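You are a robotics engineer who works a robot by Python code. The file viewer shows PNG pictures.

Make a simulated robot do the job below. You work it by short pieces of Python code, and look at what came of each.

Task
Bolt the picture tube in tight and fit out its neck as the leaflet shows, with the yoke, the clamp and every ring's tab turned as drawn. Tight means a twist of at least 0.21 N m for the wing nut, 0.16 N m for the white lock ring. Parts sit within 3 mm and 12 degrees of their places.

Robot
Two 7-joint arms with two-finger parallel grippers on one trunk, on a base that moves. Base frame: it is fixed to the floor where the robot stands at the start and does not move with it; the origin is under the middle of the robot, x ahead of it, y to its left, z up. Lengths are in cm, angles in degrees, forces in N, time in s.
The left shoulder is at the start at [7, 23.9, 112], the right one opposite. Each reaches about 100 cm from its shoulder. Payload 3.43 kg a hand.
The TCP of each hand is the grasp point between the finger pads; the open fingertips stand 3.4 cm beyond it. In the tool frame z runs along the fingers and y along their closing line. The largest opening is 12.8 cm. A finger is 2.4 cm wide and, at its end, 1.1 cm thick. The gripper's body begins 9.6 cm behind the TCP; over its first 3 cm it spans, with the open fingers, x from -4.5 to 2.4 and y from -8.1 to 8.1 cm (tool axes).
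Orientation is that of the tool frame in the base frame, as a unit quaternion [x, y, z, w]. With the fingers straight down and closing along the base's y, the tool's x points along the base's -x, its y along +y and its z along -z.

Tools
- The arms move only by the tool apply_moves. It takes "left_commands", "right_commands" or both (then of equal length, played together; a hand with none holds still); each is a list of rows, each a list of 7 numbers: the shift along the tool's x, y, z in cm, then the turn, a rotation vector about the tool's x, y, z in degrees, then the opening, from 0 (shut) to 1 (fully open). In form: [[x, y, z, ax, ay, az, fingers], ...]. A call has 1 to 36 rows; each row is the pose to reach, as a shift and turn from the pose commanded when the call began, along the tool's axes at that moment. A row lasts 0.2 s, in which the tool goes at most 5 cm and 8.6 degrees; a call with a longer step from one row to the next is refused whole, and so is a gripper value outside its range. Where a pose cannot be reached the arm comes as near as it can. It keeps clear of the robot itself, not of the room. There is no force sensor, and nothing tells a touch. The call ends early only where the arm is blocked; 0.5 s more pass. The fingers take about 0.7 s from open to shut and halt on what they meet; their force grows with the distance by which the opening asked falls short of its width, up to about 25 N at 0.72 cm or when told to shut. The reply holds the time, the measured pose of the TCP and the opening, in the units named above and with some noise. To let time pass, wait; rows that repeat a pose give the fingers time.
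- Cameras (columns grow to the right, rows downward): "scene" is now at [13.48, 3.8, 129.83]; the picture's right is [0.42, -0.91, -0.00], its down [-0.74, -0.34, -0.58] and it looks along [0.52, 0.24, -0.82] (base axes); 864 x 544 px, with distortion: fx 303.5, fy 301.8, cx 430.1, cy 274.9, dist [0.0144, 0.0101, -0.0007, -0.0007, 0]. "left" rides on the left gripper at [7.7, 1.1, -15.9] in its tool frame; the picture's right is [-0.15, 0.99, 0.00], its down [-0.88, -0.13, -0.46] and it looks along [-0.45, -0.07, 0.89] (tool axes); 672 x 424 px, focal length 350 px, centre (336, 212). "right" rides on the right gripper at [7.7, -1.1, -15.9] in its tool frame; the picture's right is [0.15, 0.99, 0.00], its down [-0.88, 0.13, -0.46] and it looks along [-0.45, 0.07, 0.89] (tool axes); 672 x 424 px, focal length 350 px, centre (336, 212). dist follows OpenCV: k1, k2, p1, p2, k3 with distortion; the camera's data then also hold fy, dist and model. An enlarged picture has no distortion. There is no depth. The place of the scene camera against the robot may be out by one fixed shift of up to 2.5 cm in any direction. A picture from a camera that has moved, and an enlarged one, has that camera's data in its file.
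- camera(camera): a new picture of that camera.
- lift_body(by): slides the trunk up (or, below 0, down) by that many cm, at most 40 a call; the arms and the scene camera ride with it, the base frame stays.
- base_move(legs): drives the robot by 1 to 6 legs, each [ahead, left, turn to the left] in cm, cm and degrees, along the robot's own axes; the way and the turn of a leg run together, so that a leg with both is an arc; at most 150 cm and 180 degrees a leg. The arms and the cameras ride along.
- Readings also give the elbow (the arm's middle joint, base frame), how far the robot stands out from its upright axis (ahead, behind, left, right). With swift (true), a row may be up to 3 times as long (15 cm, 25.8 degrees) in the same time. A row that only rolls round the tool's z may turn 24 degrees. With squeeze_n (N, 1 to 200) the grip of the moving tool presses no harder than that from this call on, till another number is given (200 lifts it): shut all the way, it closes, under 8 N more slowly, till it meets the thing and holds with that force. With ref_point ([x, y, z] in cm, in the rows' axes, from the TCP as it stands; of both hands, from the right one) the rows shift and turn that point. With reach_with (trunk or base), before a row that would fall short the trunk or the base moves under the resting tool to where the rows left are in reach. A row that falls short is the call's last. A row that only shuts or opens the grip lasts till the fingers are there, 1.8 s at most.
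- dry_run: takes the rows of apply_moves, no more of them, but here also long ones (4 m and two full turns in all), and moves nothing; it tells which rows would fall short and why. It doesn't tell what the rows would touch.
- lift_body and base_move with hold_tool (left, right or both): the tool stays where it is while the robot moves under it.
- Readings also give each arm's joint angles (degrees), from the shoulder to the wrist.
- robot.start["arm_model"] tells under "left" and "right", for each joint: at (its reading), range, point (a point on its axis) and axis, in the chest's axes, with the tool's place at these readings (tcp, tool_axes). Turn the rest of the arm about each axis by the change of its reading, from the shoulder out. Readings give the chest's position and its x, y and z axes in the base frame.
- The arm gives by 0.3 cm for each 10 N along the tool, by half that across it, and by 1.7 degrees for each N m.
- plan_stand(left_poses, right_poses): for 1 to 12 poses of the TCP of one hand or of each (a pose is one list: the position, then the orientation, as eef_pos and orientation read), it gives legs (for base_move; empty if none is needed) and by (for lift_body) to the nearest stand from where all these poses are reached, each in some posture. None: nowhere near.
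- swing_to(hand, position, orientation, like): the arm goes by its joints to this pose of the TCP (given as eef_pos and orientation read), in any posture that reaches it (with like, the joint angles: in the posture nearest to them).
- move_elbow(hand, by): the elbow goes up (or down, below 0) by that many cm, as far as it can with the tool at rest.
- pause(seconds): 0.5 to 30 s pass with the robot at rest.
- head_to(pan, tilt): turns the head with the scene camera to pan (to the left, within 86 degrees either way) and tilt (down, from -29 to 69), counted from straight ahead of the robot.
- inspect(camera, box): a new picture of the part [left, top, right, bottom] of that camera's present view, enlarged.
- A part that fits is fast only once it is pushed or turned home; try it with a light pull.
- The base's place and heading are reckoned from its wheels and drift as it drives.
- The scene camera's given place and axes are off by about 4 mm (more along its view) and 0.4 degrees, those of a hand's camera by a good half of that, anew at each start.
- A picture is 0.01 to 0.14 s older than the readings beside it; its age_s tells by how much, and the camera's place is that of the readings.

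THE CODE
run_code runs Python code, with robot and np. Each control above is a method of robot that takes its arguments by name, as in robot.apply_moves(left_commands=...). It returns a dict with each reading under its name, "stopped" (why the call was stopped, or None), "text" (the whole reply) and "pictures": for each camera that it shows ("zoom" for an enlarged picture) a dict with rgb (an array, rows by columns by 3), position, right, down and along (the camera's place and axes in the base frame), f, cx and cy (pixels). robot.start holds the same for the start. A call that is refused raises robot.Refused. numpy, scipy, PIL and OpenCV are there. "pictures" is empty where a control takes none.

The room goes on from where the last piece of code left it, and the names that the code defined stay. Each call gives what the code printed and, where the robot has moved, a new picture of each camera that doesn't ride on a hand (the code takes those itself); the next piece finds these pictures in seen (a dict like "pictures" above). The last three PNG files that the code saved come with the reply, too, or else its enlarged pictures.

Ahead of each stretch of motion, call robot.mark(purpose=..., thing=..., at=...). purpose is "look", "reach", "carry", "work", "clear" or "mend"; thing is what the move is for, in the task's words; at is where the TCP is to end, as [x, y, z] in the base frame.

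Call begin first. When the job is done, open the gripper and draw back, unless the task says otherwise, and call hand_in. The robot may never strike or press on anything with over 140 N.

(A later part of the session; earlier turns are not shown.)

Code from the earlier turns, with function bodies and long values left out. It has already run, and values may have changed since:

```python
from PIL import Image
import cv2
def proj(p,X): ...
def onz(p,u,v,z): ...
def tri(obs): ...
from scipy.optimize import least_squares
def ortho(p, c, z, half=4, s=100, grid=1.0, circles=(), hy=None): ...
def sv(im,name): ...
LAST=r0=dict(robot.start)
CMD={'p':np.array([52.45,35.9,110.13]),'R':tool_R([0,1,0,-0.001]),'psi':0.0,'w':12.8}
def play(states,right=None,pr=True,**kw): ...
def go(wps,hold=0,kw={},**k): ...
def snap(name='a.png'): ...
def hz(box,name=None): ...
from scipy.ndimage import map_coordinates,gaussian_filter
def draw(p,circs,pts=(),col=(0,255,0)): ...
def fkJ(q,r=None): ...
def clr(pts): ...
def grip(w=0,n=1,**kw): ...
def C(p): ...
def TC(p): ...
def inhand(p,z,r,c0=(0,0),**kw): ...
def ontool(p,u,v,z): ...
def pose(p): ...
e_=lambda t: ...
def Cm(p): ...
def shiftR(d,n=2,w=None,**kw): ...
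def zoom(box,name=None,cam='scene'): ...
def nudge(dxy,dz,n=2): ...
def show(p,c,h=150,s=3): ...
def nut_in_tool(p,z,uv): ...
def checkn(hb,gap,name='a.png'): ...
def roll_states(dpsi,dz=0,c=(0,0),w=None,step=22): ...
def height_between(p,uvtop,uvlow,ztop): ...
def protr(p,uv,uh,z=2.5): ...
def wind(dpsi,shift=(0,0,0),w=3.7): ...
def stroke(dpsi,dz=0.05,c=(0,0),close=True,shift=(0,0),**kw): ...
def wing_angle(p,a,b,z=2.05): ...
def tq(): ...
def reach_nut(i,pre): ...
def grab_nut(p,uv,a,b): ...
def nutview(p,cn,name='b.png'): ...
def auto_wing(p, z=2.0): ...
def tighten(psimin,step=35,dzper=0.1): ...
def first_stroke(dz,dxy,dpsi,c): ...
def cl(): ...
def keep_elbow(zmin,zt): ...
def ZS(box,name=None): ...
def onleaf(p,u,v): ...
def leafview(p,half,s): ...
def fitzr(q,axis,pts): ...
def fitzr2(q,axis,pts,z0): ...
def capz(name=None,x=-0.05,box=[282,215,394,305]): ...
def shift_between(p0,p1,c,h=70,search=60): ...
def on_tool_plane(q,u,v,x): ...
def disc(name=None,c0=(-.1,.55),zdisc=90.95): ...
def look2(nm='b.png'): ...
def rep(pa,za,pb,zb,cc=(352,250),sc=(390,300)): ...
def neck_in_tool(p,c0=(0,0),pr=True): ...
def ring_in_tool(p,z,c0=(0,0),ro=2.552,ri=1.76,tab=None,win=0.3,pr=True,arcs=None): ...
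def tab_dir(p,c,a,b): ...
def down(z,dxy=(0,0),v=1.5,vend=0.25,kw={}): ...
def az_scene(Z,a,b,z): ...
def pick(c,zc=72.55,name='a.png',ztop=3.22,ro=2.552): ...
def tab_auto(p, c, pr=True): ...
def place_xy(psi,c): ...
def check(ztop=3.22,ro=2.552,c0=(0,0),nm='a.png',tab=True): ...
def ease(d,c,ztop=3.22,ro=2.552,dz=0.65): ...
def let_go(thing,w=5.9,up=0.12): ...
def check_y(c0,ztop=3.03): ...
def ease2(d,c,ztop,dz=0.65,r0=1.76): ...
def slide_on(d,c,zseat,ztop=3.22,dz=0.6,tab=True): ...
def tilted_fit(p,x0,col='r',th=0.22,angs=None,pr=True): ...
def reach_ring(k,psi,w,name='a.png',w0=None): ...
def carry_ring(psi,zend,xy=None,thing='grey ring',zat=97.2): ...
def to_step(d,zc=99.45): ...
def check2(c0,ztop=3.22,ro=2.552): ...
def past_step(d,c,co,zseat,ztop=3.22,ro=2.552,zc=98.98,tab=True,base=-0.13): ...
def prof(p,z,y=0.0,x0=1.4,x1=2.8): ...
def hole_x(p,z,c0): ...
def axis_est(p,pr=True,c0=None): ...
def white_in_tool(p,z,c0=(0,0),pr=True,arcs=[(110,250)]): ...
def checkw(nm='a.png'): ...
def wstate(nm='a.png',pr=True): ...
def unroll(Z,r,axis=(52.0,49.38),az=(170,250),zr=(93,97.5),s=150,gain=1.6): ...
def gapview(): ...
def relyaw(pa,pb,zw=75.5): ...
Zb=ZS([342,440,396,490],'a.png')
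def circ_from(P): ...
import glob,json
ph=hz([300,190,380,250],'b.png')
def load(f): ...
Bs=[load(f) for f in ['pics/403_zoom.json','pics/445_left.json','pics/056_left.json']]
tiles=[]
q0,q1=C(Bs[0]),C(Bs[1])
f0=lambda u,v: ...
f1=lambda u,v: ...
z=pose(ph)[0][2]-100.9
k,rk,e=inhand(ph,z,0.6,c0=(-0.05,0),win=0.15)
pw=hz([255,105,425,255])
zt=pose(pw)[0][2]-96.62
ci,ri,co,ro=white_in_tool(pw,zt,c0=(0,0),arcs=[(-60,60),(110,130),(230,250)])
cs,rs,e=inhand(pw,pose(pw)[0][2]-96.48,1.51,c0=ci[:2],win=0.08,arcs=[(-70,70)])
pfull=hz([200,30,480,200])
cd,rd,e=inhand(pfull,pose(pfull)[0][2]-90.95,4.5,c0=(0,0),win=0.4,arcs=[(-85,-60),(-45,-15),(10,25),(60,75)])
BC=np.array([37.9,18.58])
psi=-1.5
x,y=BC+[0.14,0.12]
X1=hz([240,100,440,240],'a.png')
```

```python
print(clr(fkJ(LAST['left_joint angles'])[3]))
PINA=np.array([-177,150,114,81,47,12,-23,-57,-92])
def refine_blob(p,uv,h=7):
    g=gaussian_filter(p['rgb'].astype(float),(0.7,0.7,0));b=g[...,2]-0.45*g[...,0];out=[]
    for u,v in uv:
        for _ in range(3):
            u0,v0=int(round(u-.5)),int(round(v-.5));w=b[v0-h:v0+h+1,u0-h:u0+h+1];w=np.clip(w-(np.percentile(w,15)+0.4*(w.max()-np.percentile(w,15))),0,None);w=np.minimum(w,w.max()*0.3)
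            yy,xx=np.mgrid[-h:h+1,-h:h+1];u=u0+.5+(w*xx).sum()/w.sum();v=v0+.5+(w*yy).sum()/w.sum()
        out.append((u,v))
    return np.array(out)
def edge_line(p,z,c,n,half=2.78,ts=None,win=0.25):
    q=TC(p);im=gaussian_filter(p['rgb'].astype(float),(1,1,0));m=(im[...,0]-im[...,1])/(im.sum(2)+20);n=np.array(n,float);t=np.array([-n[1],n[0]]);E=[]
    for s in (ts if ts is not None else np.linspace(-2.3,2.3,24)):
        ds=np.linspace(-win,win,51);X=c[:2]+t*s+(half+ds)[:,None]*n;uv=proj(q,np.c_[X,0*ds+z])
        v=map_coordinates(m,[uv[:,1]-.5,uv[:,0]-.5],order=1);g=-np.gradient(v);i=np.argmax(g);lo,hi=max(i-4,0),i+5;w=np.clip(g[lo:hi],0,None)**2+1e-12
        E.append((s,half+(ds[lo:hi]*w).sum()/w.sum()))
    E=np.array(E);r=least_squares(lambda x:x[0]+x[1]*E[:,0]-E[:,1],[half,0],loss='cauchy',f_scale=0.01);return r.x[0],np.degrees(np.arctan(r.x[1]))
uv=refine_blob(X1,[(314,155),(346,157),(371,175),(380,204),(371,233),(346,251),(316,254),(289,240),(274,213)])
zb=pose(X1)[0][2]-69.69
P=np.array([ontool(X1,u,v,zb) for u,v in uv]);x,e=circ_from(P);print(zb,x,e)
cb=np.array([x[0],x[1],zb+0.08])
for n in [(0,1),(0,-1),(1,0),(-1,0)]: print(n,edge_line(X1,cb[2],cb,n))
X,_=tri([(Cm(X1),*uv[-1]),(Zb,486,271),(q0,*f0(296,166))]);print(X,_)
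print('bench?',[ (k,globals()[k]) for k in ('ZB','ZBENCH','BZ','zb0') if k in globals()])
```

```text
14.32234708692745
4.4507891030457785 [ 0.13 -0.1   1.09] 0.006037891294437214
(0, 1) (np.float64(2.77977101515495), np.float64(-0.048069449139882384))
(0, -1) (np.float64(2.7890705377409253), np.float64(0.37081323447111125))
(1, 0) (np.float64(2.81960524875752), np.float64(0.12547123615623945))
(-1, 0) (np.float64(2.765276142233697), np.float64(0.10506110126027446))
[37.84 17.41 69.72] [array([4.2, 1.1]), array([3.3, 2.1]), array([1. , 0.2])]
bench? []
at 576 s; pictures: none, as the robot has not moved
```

```python
down(72.45,(0.13,-0.1),v=0.9,vend=0.25)
grip(0,1,squeeze_n=22)
X2=hz([250,110,430,230],'a.png')
def board_in_tool(p,zb,c0=(0,0),pr=True):
    q=TC(p);a=np.radians(180-1.5-PINA)
    P0=np.c_[c0[0]+1.09*np.cos(a),c0[1]+1.09*np.sin(a),0*a+zb];uv=refine_blob(p,refine_blob(p,proj(q,P0),h=12),h=9)
    P=np.array([ontool(p,u,v,zb) for u,v in uv]);x,e=circ_from(P);cb=np.array([x[0],x[1],zb+0.08])
    E=[edge_line(p,cb[2],cb,n,ts=ts) for n,ts in [((0,1),np.r_[np.linspace(-2.4,-1.6,8)]),((0,-1),np.linspace(1.6,2.4,8)),((1,0),None),((-1,0),np.r_[np.linspace(-2.3,-1.5,8),np.linspace(1.5,2.3,8)])]]
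    if pr: print('  pins',x,round(e,3),'edges',np.round(E,3).tolist())
    sv(draw(q,[(np.r_[x[:2],zb],x[2])],P),'a.png');return x,uv
zb=pose(X2)[0][2]-69.70;print(zb)
xb,uvb=board_in_tool(X2,zb)
```

```text
t=577.1 pos=[37.86 18.54 72.16] err=[-0.05 -0.06 -0.29] psi=-1.5 dyaw=0.01 tilt=[0.23 0.11] w=6.81 j=[73.4, 41.0, -117.1, 130.1, -126.2, 71.3, -83.0] elbow=[39.17, 50.01, 108.68] chestz=119.75 
t=578.2 pos=[37.76 18.53 72.3 ] err=[-0.15 -0.07 -0.15] psi=-1.5 dyaw=0.01 tilt=[0.12 0.23] w=5.52 j=[73.4, 40.9, -117.1, 130.1, -126.1, 71.4, -83.0] elbow=[39.22, 50.01, 108.64] chestz=119.75 
2.6091041821182586
  pins [0.04 0.01 1.1 ] 0.019 edges [[2.789, -0.091], [2.812, -0.233], [2.824, 0.035], [2.774, 0.291]]
at 578 s; pictures: scene, a.png
```

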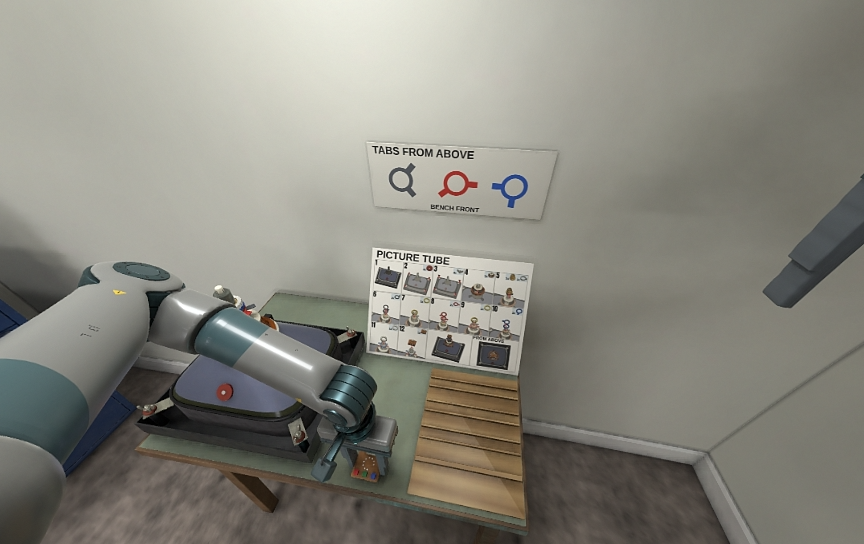

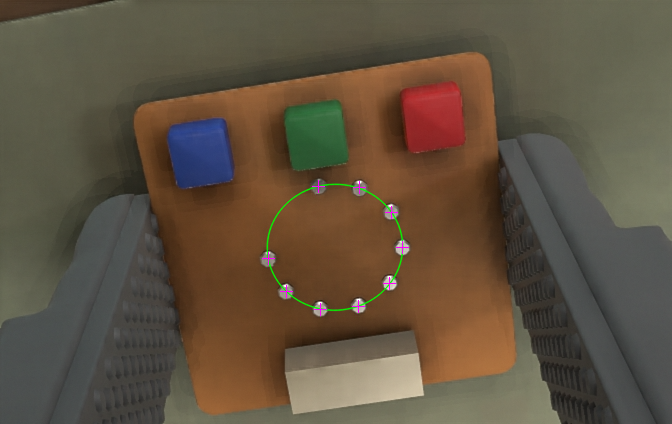

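```python
c=np.array([0.05,0.0,2.69]);AXR=np.array([52.19,49.49]);psi=0.0
xy=place_xy(psi,c);p0=CMD['p'].copy()
robot.mark(purpose='carry',thing='neck board',at=[52.0,49.4,103.8])
go([([p0[0],p0[1],86],-1.5,0),([45,32,105],-0.5,0),([xy[0]-1,xy[1]-4,109.5],psi,0),([xy[0],xy[1],109],psi,0,2.5),([xy[0],xy[1],105.6],psi,0,1.2)],blend=4,vend=0.3,wmax=8.4)
def checkb():
    p=hz([250,110,430,230]);xb,uvb=board_in_tool(p,2.61,c0=(0.04,0.01))
    p=hz([270,55,400,155]);zT=pose(p)[0][2]
    ci,ri,e=inhand(p,zT-96.62,1.76,c0=c[:2],win=0.2,arcs=[(-25,25)],fixr=True,sign=1)
    co,ro,e2=inhand(p,zT-96.62,2.405,c0=c[:2],win=0.15,arcs=[(-45,45)],fixr=True,sign=-1)
    p2=hz([230,30,450,170]);cd,rd,e3=inhand(p2,zT-90.95,4.11,c0=c[:2],win=0.25,arcs=[(-80,80)])
    print('  z',round(zT,2),'zerr',round(zT-CMD['p'][2],2),'white hole',ci,round(e,3),'outer',co,round(e2,3),'disc',cd,round(rd,3),round(e3,3))
    sv(np.vstack([draw(TC(p),[(ci,ri),(co,ro)]),draw(TC(p2),[(cd,rd)])]),'a.png')
    return p,p2,ZS([195,268,265,325],'b.png')
p,p2,Z=checkb()
```

```text
t=582.8 pos=[ 52.06  49.36 105.45] err=[-0.18 -0.13 -0.15] psi=0.0 dyaw=0.00 tilt=[-0.11  0.  ] w=5.52 j=[110.5, 73.3, -101.1, 105.2, -82.3, 96.8, -148.4] elbow=[21.69, 63.88, 125.17] chestz=120.06 
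  pins [0.02 0.01 1.1 ] 0.011 edges [[2.815, 0.567], [2.783, 0.277], [2.819, 0.109], [2.762, 0.393]]
  z 105.53 zerr -0.07 white hole [0.02 0.05 8.91] 0.002 outer [0.19 0.08 8.91] 0.011 disc [-0.01 -0.02 14.58] 4.133 0.011
at 583 s; pictures: scene, a.png, b.png
```

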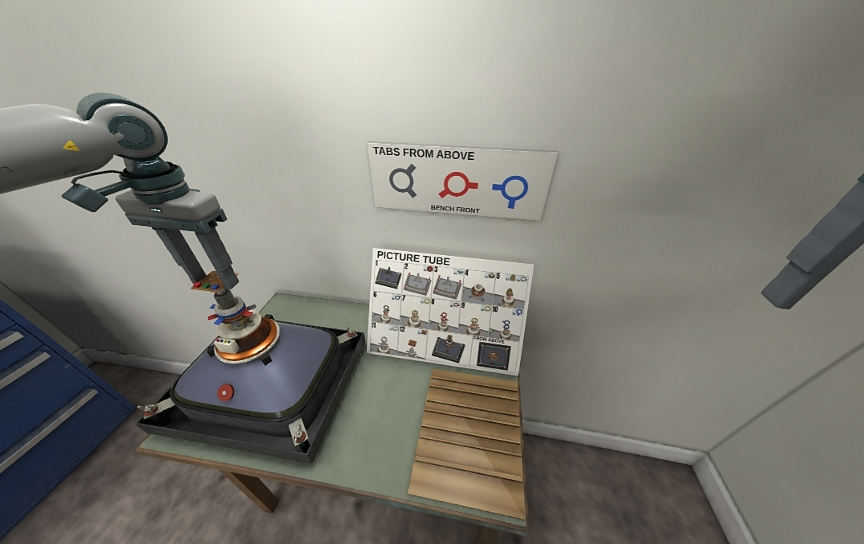

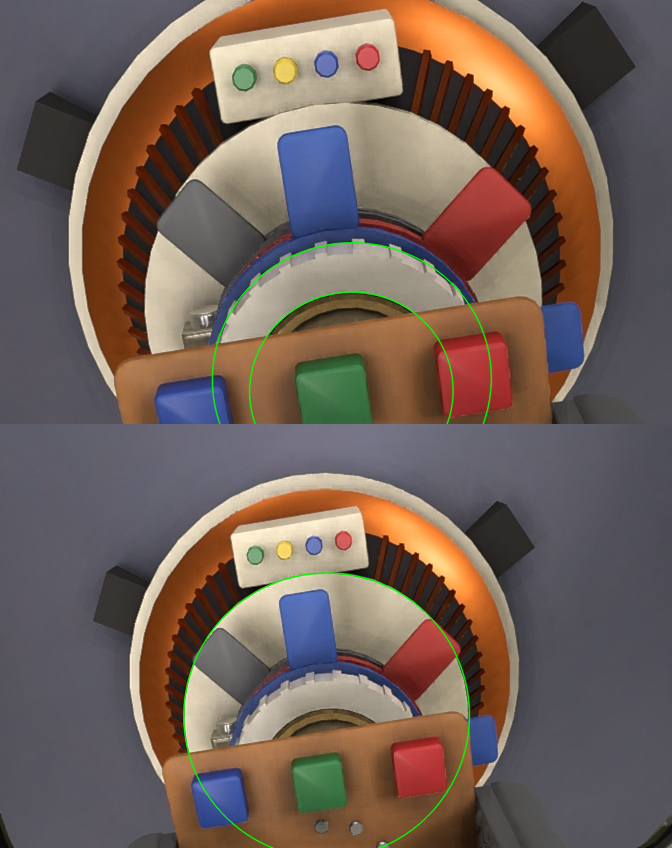

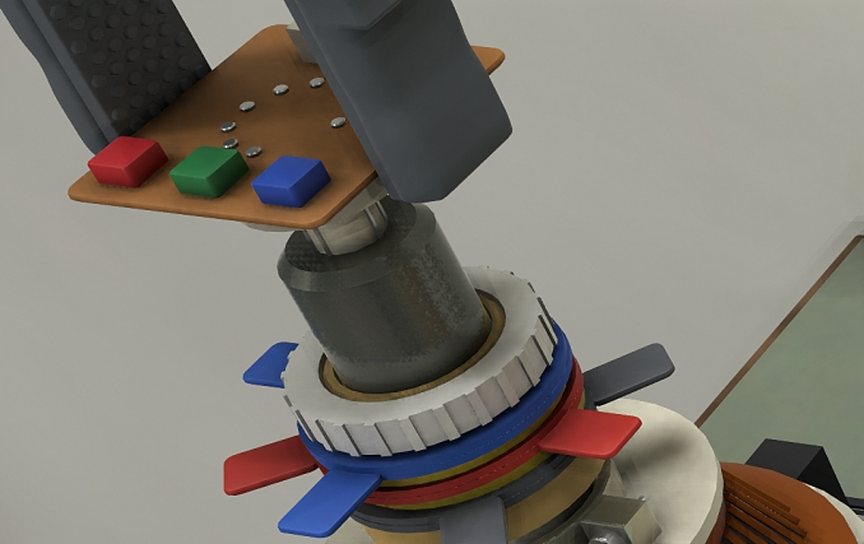

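```python
Zs=ZS([205,276,237,300]);sv(Zs['rgb'],'a.png')
sv(np.hstack([unroll(Zs,1.45,az=(150,310),zr=(99,103)),unroll(Zs,0.72,az=(150,310),zr=(99,103))]),'b.png')
```

```text
at 583 s; pictures: a.png, b.png
```

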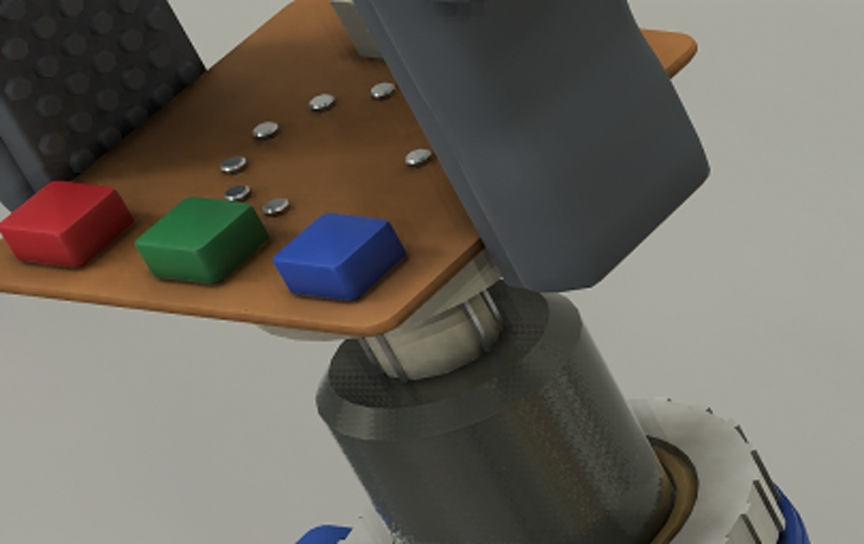

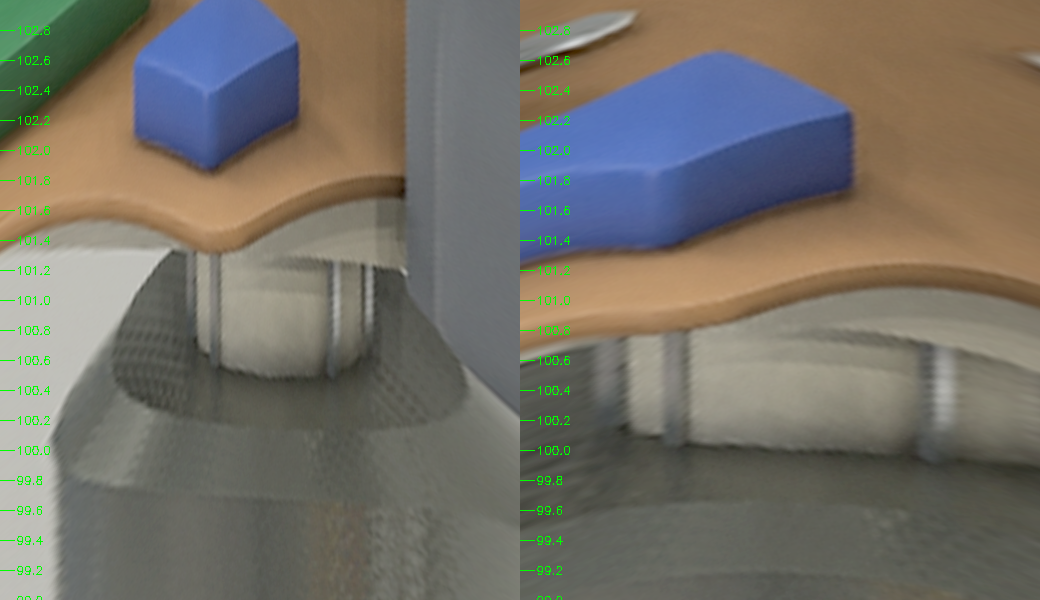

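```python
robot.mark(purpose='work',thing='neck board',at=[52.0,49.4,104.1])
to_step([-0.03,0.03],105.05)
p,p2,Z=checkb()
Zs=ZS([205,276,237,300]);sv(unroll(Zs,1.45,az=(150,310),zr=(99,103)),'c.png')
```

```text
t=584.1 pos=[ 52.04  49.56 104.89] err=[-0.23  0.04 -0.16] psi=0.0 dyaw=0.00 tilt=[-0.23  0.  ] w=5.52 j=[109.9, 73.4, -101.2, 105.1, -82.6, 96.2, -148.6] elbow=[21.62, 64.19, 124.48] chestz=120.06 
  pins [0.02 0.01 1.1 ] 0.011 edges [[2.8, 0.196], [2.801, -0.365], [2.815, 0.108], [2.762, 0.399]]
  z 104.93 zerr -0.12 white hole [ 0.04 -0.04  8.31] 0.002 outer [ 0.21 -0.01  8.31] 0.013 disc [ 0.04 -0.12 13.98] 4.107 0.009
at 584 s; pictures: scene, a.png, b.png, c.png
```

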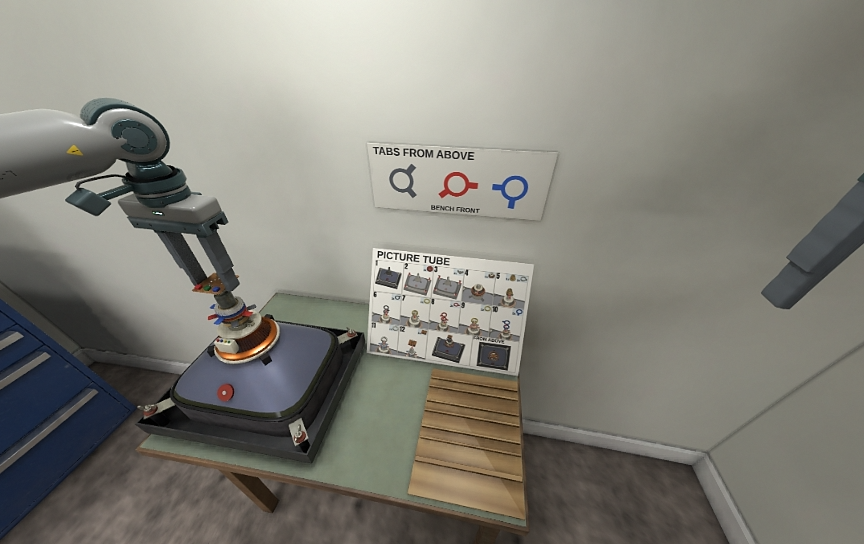

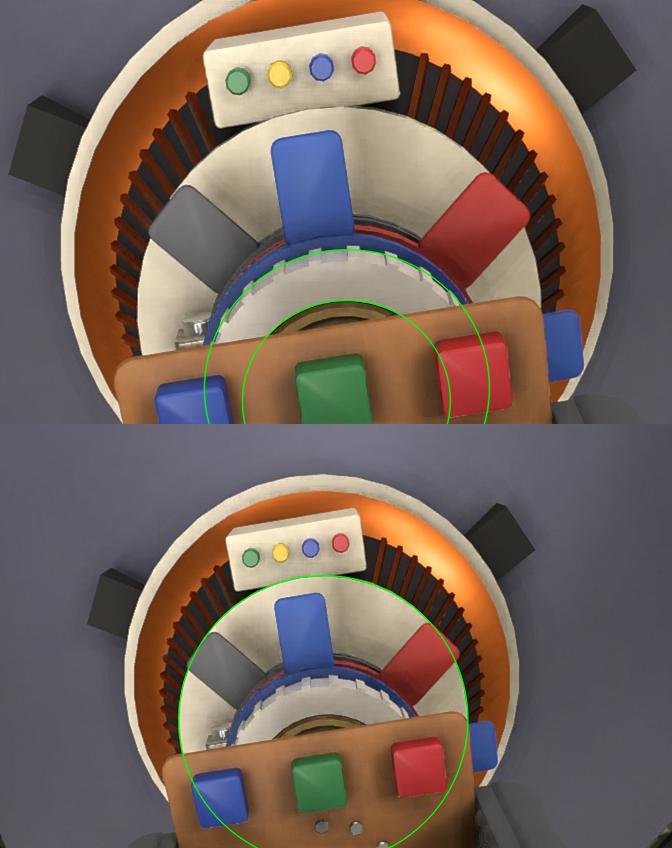

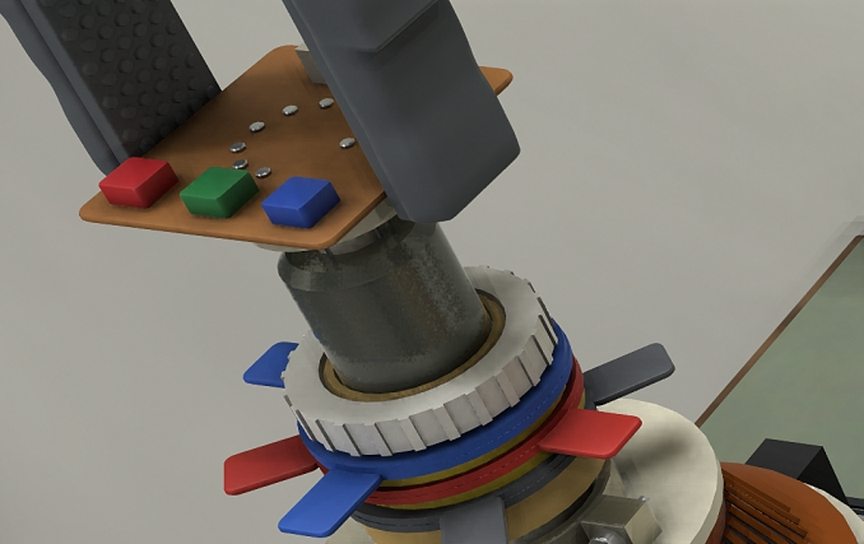

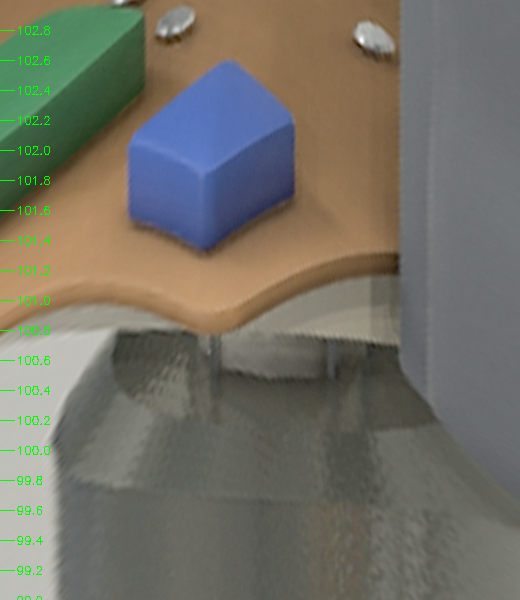

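```python
nudge([0.0,-0.02],0.75,4)
p,p2,Z=checkb()
Zs=ZS([205,276,237,300]);sv(unroll(Zs,1.45,az=(150,310),zr=(99,103)),'c.png')
```

```text
t=585.1 pos=[ 52.05  49.33 104.11] err=[-0.22 -0.17 -0.19] psi=0.0 dyaw=0.00 tilt=[-0.11  0.  ] w=5.52 j=[109.2, 73.6, -101.4, 105.5, -83.1, 95.4, -148.5] elbow=[21.42, 63.9, 124.48] chestz=120.06 
  pins [0.02 0.01 1.1 ] 0.011 edges [[2.793, 0.028], [2.79, 1.548], [2.816, 0.117], [2.762, 0.4]]
  z 104.2 zerr -0.1 white hole [ 0.05 -0.01  7.58] 0.002 outer [0.22 0.01 7.58] 0.013 disc [ 0.04 -0.08 13.25] 4.116 0.012
at 585 s; pictures: scene, a.png, b.png, c.png
```

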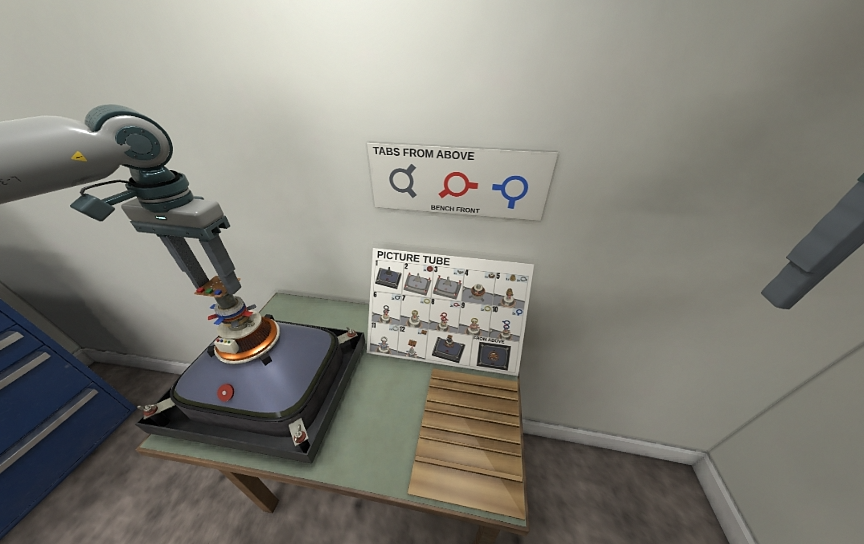

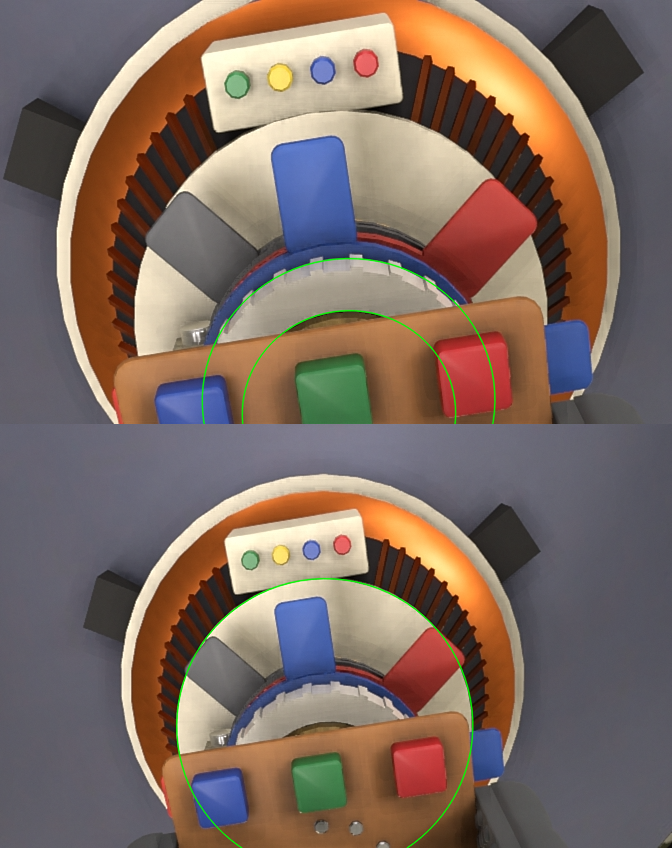

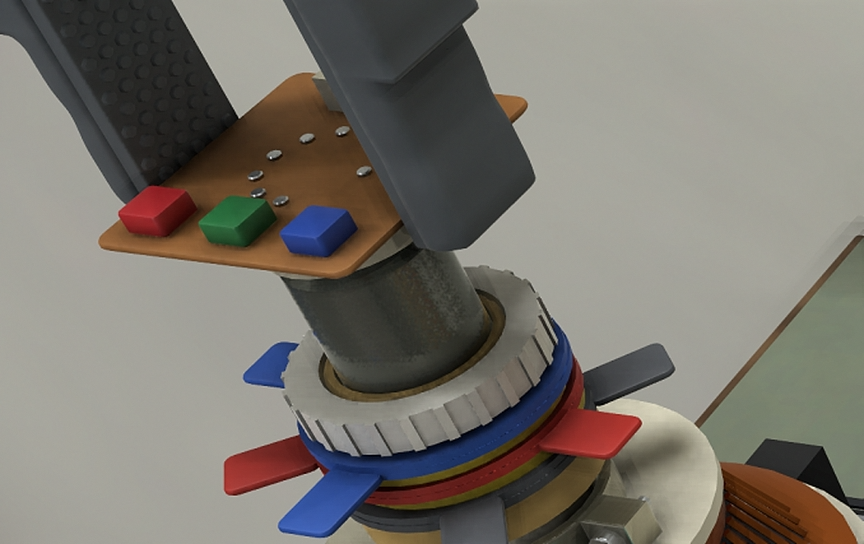

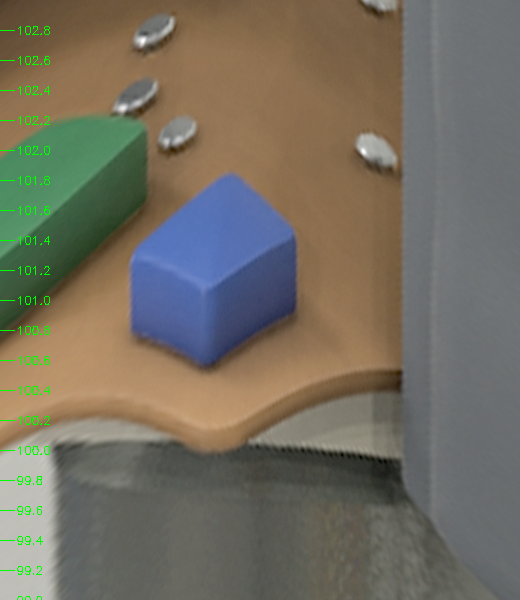

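```python
Zp0=Zs
nudge([0,0],0.6,4)
p,p2,Z=checkb()
Zs=ZS([205,276,237,300]);sv(np.hstack([unroll(Zp0,1.45,az=(150,310),zr=(99,103)),unroll(Zs,1.45,az=(150,310),zr=(99,103))]),'c.png')
```

```text
t=586.1 pos=[ 52.09  49.4  104.04] err=[-0.18 -0.1   0.34] psi=0.0 dyaw=-0.11 tilt=[0.12 0.69] w=5.52 j=[108.9, 73.5, -101.4, 105.8, -83.7, 95.3, -148.1] elbow=[21.57, 64.24, 124.34] chestz=120.09 
  pins [0.02 0.01 1.1 ] 0.009 edges [[2.78, -0.458], [2.652, 7.52], [2.82, 0.012], [2.769, 0.243]]
  z 104.05 zerr 0.35 white hole [ 0.   -0.04  7.43] 0.004 outer [ 0.18 -0.02  7.43] 0.01 disc [-0.01 -0.16 13.1 ] 4.124 0.01
at 586 s; pictures: scene, a.png, b.png, c.png
```

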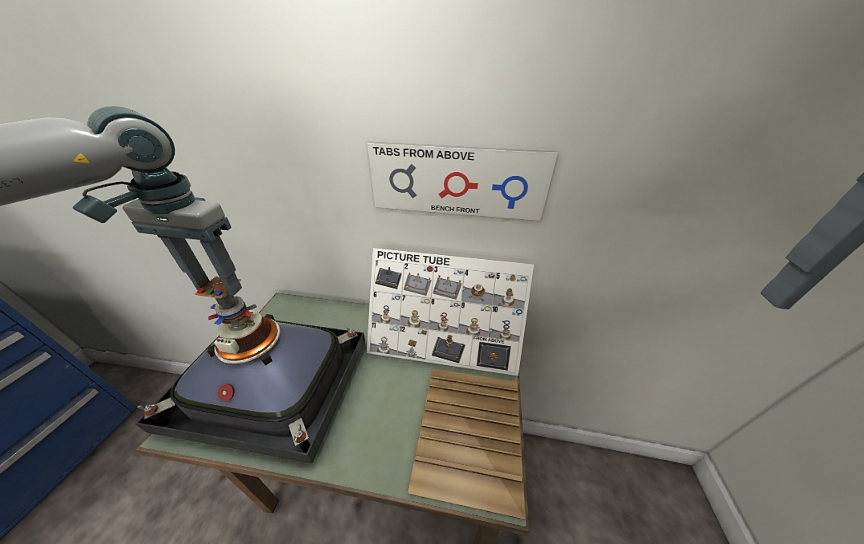

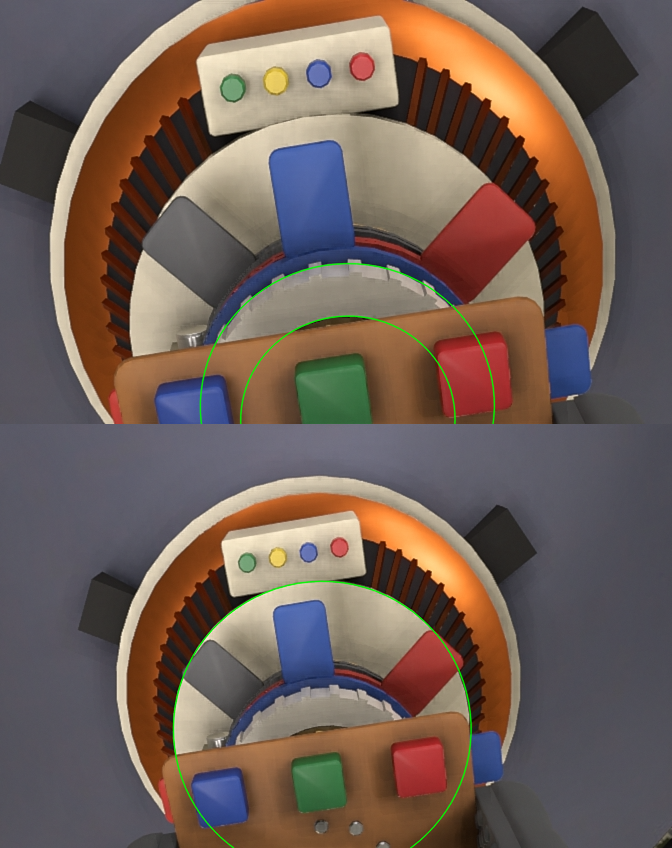

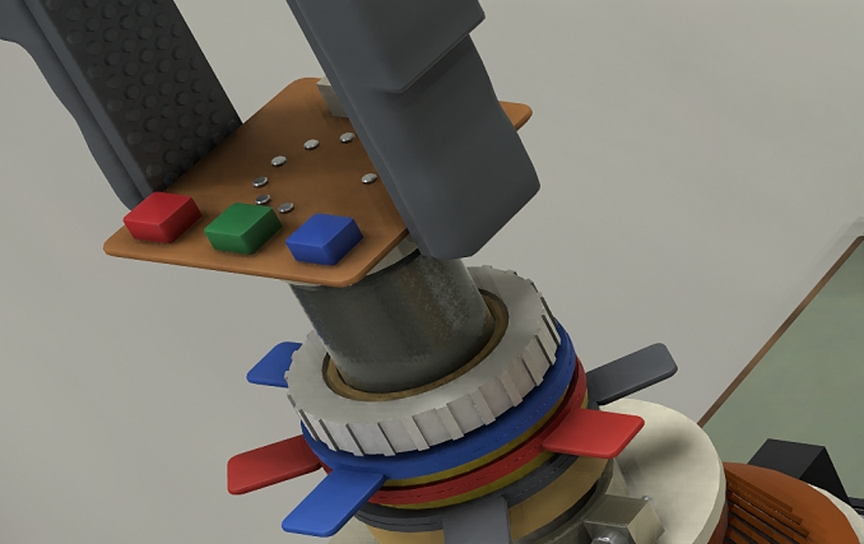

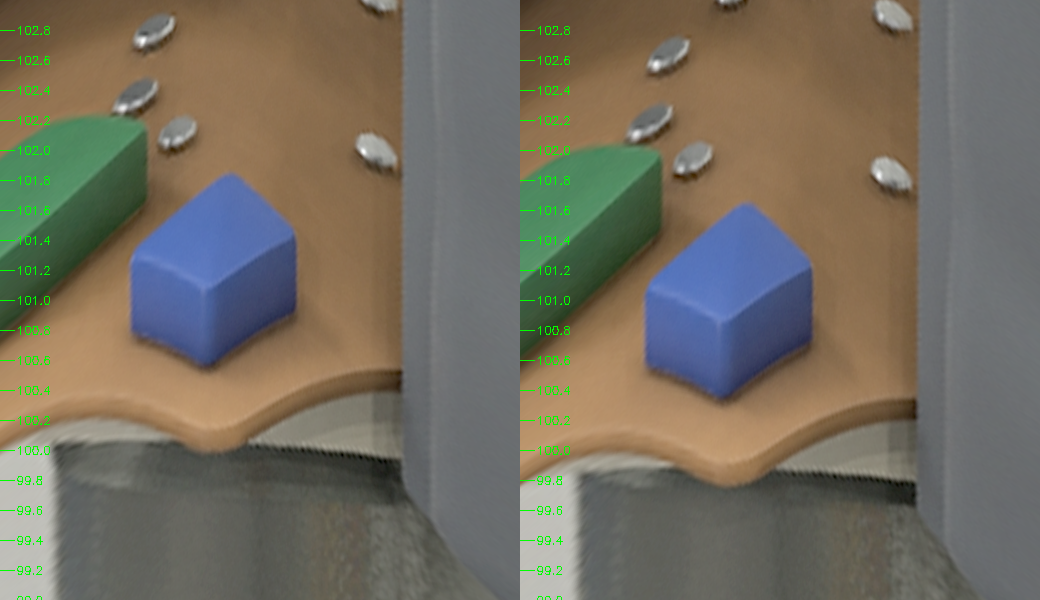

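```python
Zp1=Zs
p0=CMD['p'].copy()
play([np.r_[p0[:2],z,0,0] for z in (103.95,104.2,104.42)])
p,p2,Z=checkb()
Zs=ZS([205,276,237,300]);sv(np.hstack([unroll(Zp1,1.45,az=(150,310),zr=(99,103)),unroll(Zs,1.45,az=(150,310),zr=(99,103))]),'c.png')
```

```text
t=587.1 pos=[ 52.09  49.41 104.04] err=[-0.18 -0.09 -0.38] psi=0.0 dyaw=-0.11 tilt=[0.   0.57] w=5.52 j=[108.9, 73.6, -101.2, 106.0, -83.6, 95.5, -148.0] elbow=[21.58, 63.95, 124.39] chestz=119.97 
  pins [0.02 0.01 1.1 ] 0.008 edges [[2.785, -0.305], [2.657, 7.256], [2.82, 0.036], [2.77, 0.196]]
  z 104.1 zerr -0.32 white hole [-0.01 -0.04  7.48] 0.003 outer [ 0.17 -0.    7.48] 0.014 disc [-0.03 -0.16 13.15] 4.125 0.011
at 587 s; pictures: scene, a.png, b.png, c.png
```

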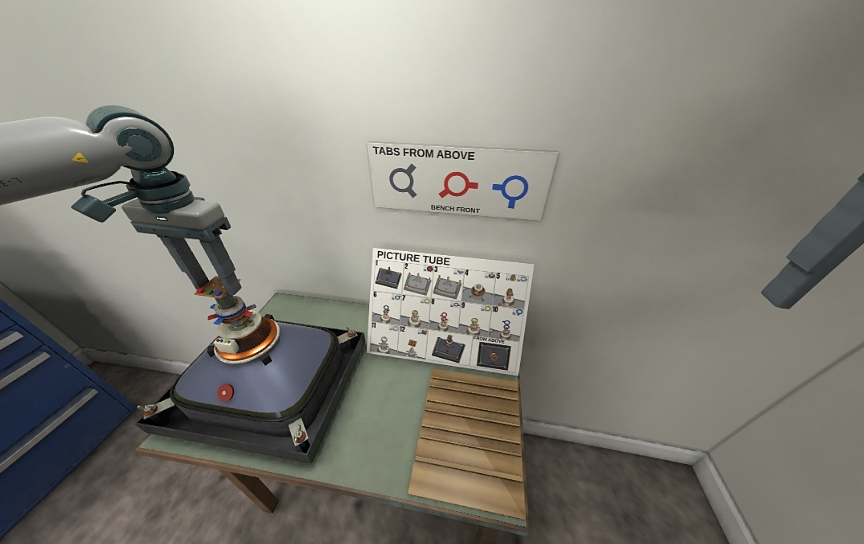

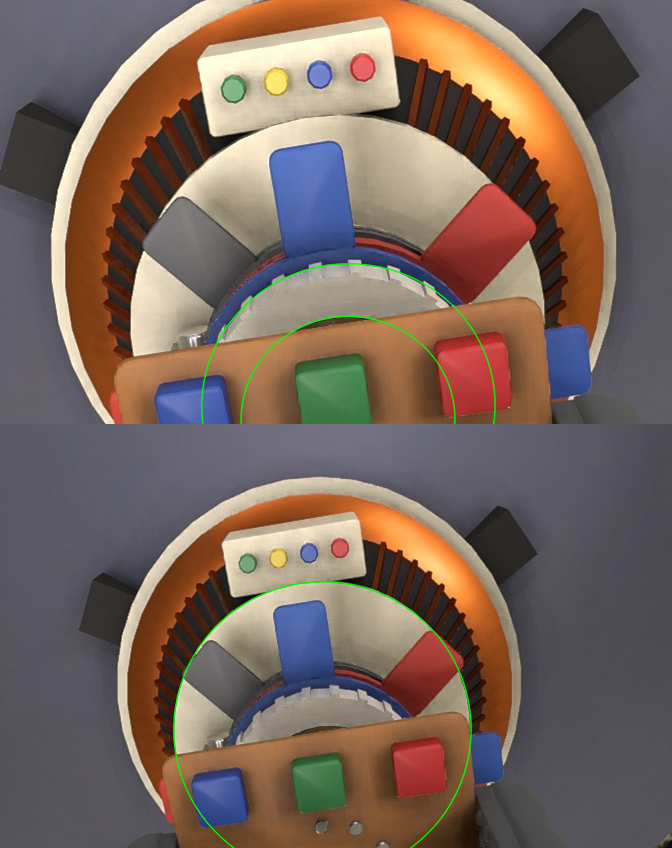

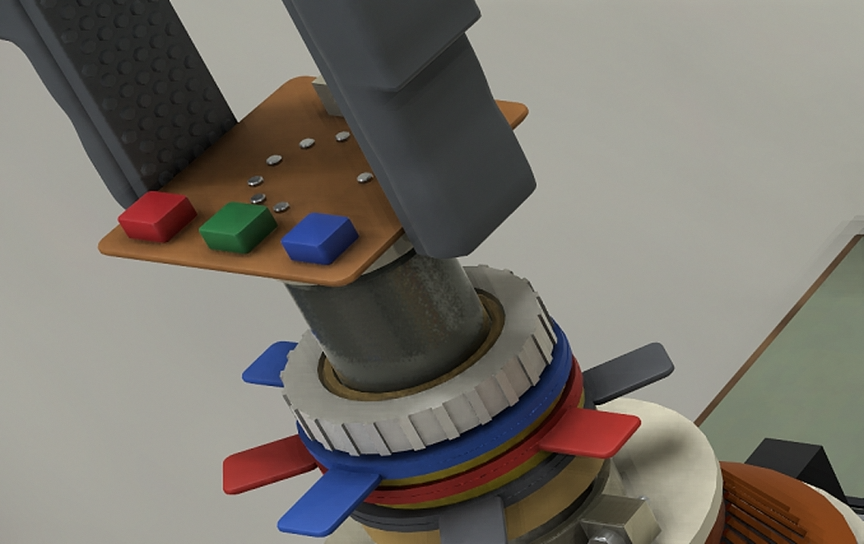

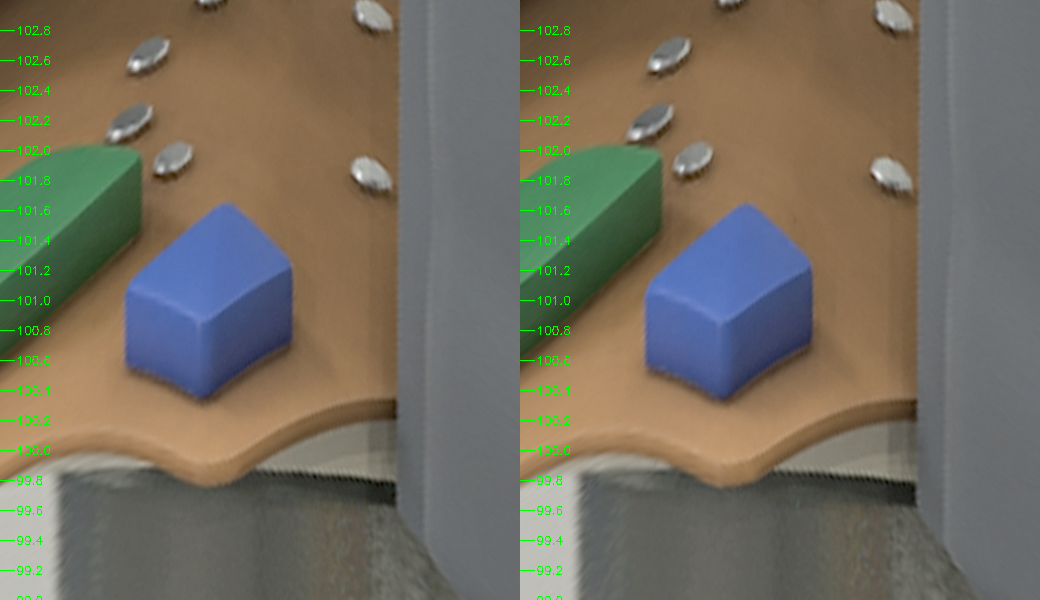

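```python
robot.mark(purpose='clear',thing='neck board',at=[47,49.4,120])
p0=CMD['p'].copy()
play([np.r_[p0[:2],104.17,0,0],np.r_[p0[:2],104.17,0,7.5]])
go([([p0[0],p0[1],110],0,8.0),([47,49.5,120],0,9.0)],blend=4,vend=0.6)
F=snap('a.png')
Fz=hz([250,60,430,200],'b.png')
Zf=ZS([190,270,290,370],'c.png')
```

```text
t=587.9 pos=[ 52.08  49.38 104.16] err=[-0.19 -0.12 -0.01] psi=0.0 dyaw=-0.11 tilt=[0.   0.11] w=7.49 j=[108.8, 73.8, -101.0, 105.6, -83.3, 95.3, -148.4] elbow=[21.26, 64.34, 124.56] chestz=120.0 
t=589.5 pos=[ 46.81  49.39 119.89] err=[-0.19 -0.11 -0.11] psi=0.0 dyaw=0.00 tilt=[ 0.   -0.11] w=8.93 j=[125.9, 73.3, -95.9, 104.4, -71.9, 114.5, -145.4] elbow=[19.67, 63.97, 128.68] chestz=119.84
at 590 s; pictures: scene, a.png, b.png, c.png
```

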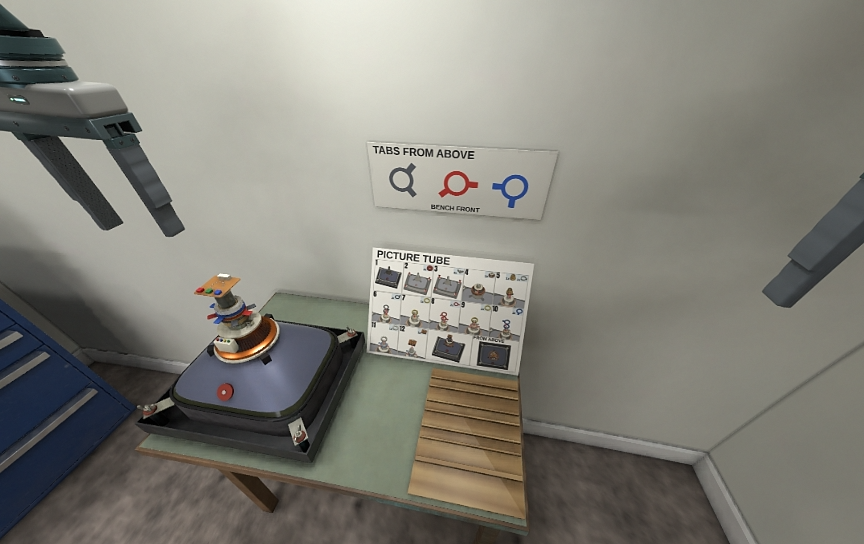

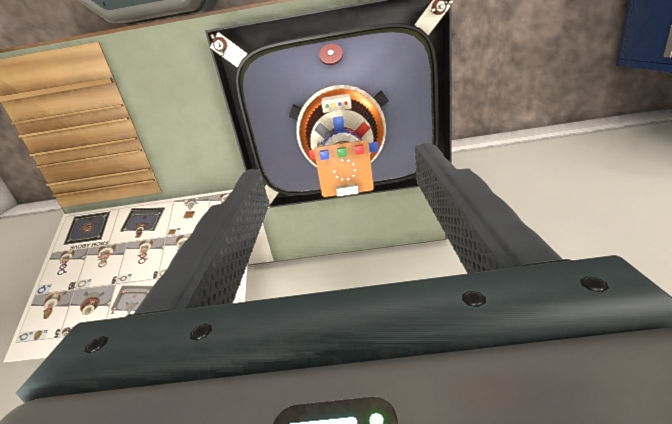

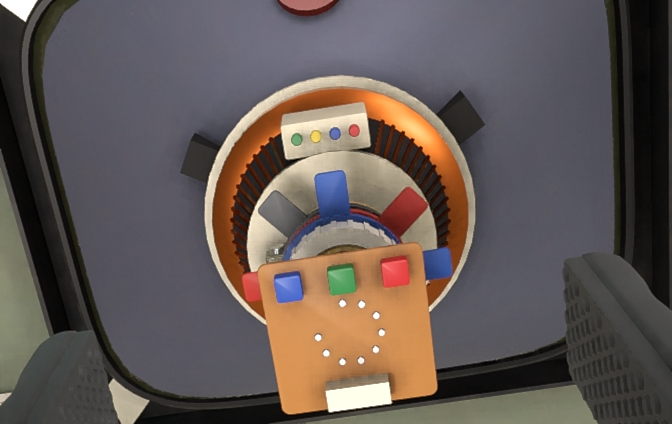

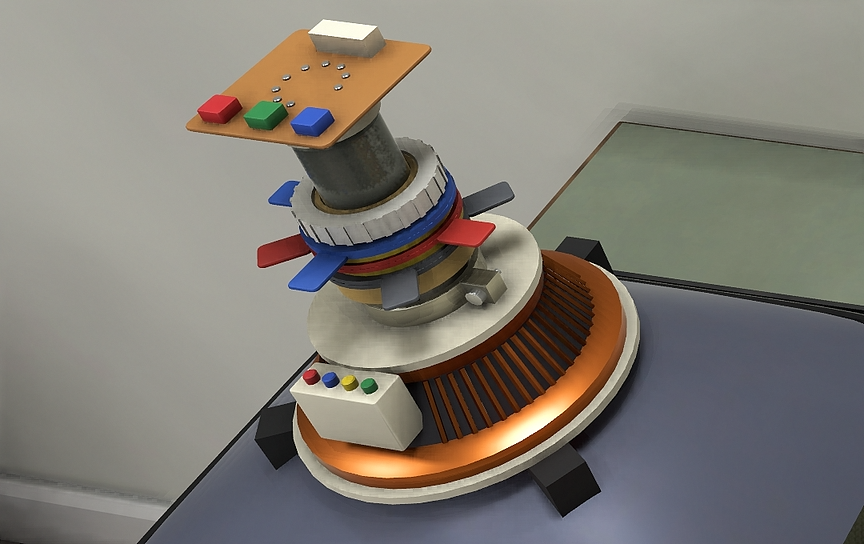

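```python
A=ZS([368,285,452,338]);B=ZS([445,292,530,345]);C_=ZS([455,262,535,312]);D=ZS([365,150,555,225])
sv(np.vstack([np.hstack([A['rgb'],B['rgb']]),np.hstack([C_['rgb'],D['rgb']])]),'a.png')
t=[ZS(b)['rgb'] for b in ([130,395,175,425],[278,415,322,448],[328,320,368,348])]
h=hz([400,0,480,50])['rgb'];h=cv2.resize(h,(864,544))
sv(cv2.resize(np.vstack([np.hstack(t[:2]),np.hstack([t[2],h])]),None,fx=0.7,fy=0.7,interpolation=cv2.INTER_AREA),'b.png')
Fz=hz([280,90,400,166]);q=Cm(Fz)
sv(np.hstack([ortho(q,[52,49.38],z,half=7,s=40,grid=0) for z in (95.5,90.5)]),'c.png')
```

```text
at 590 s; pictures: a.png, b.png, c.png
```

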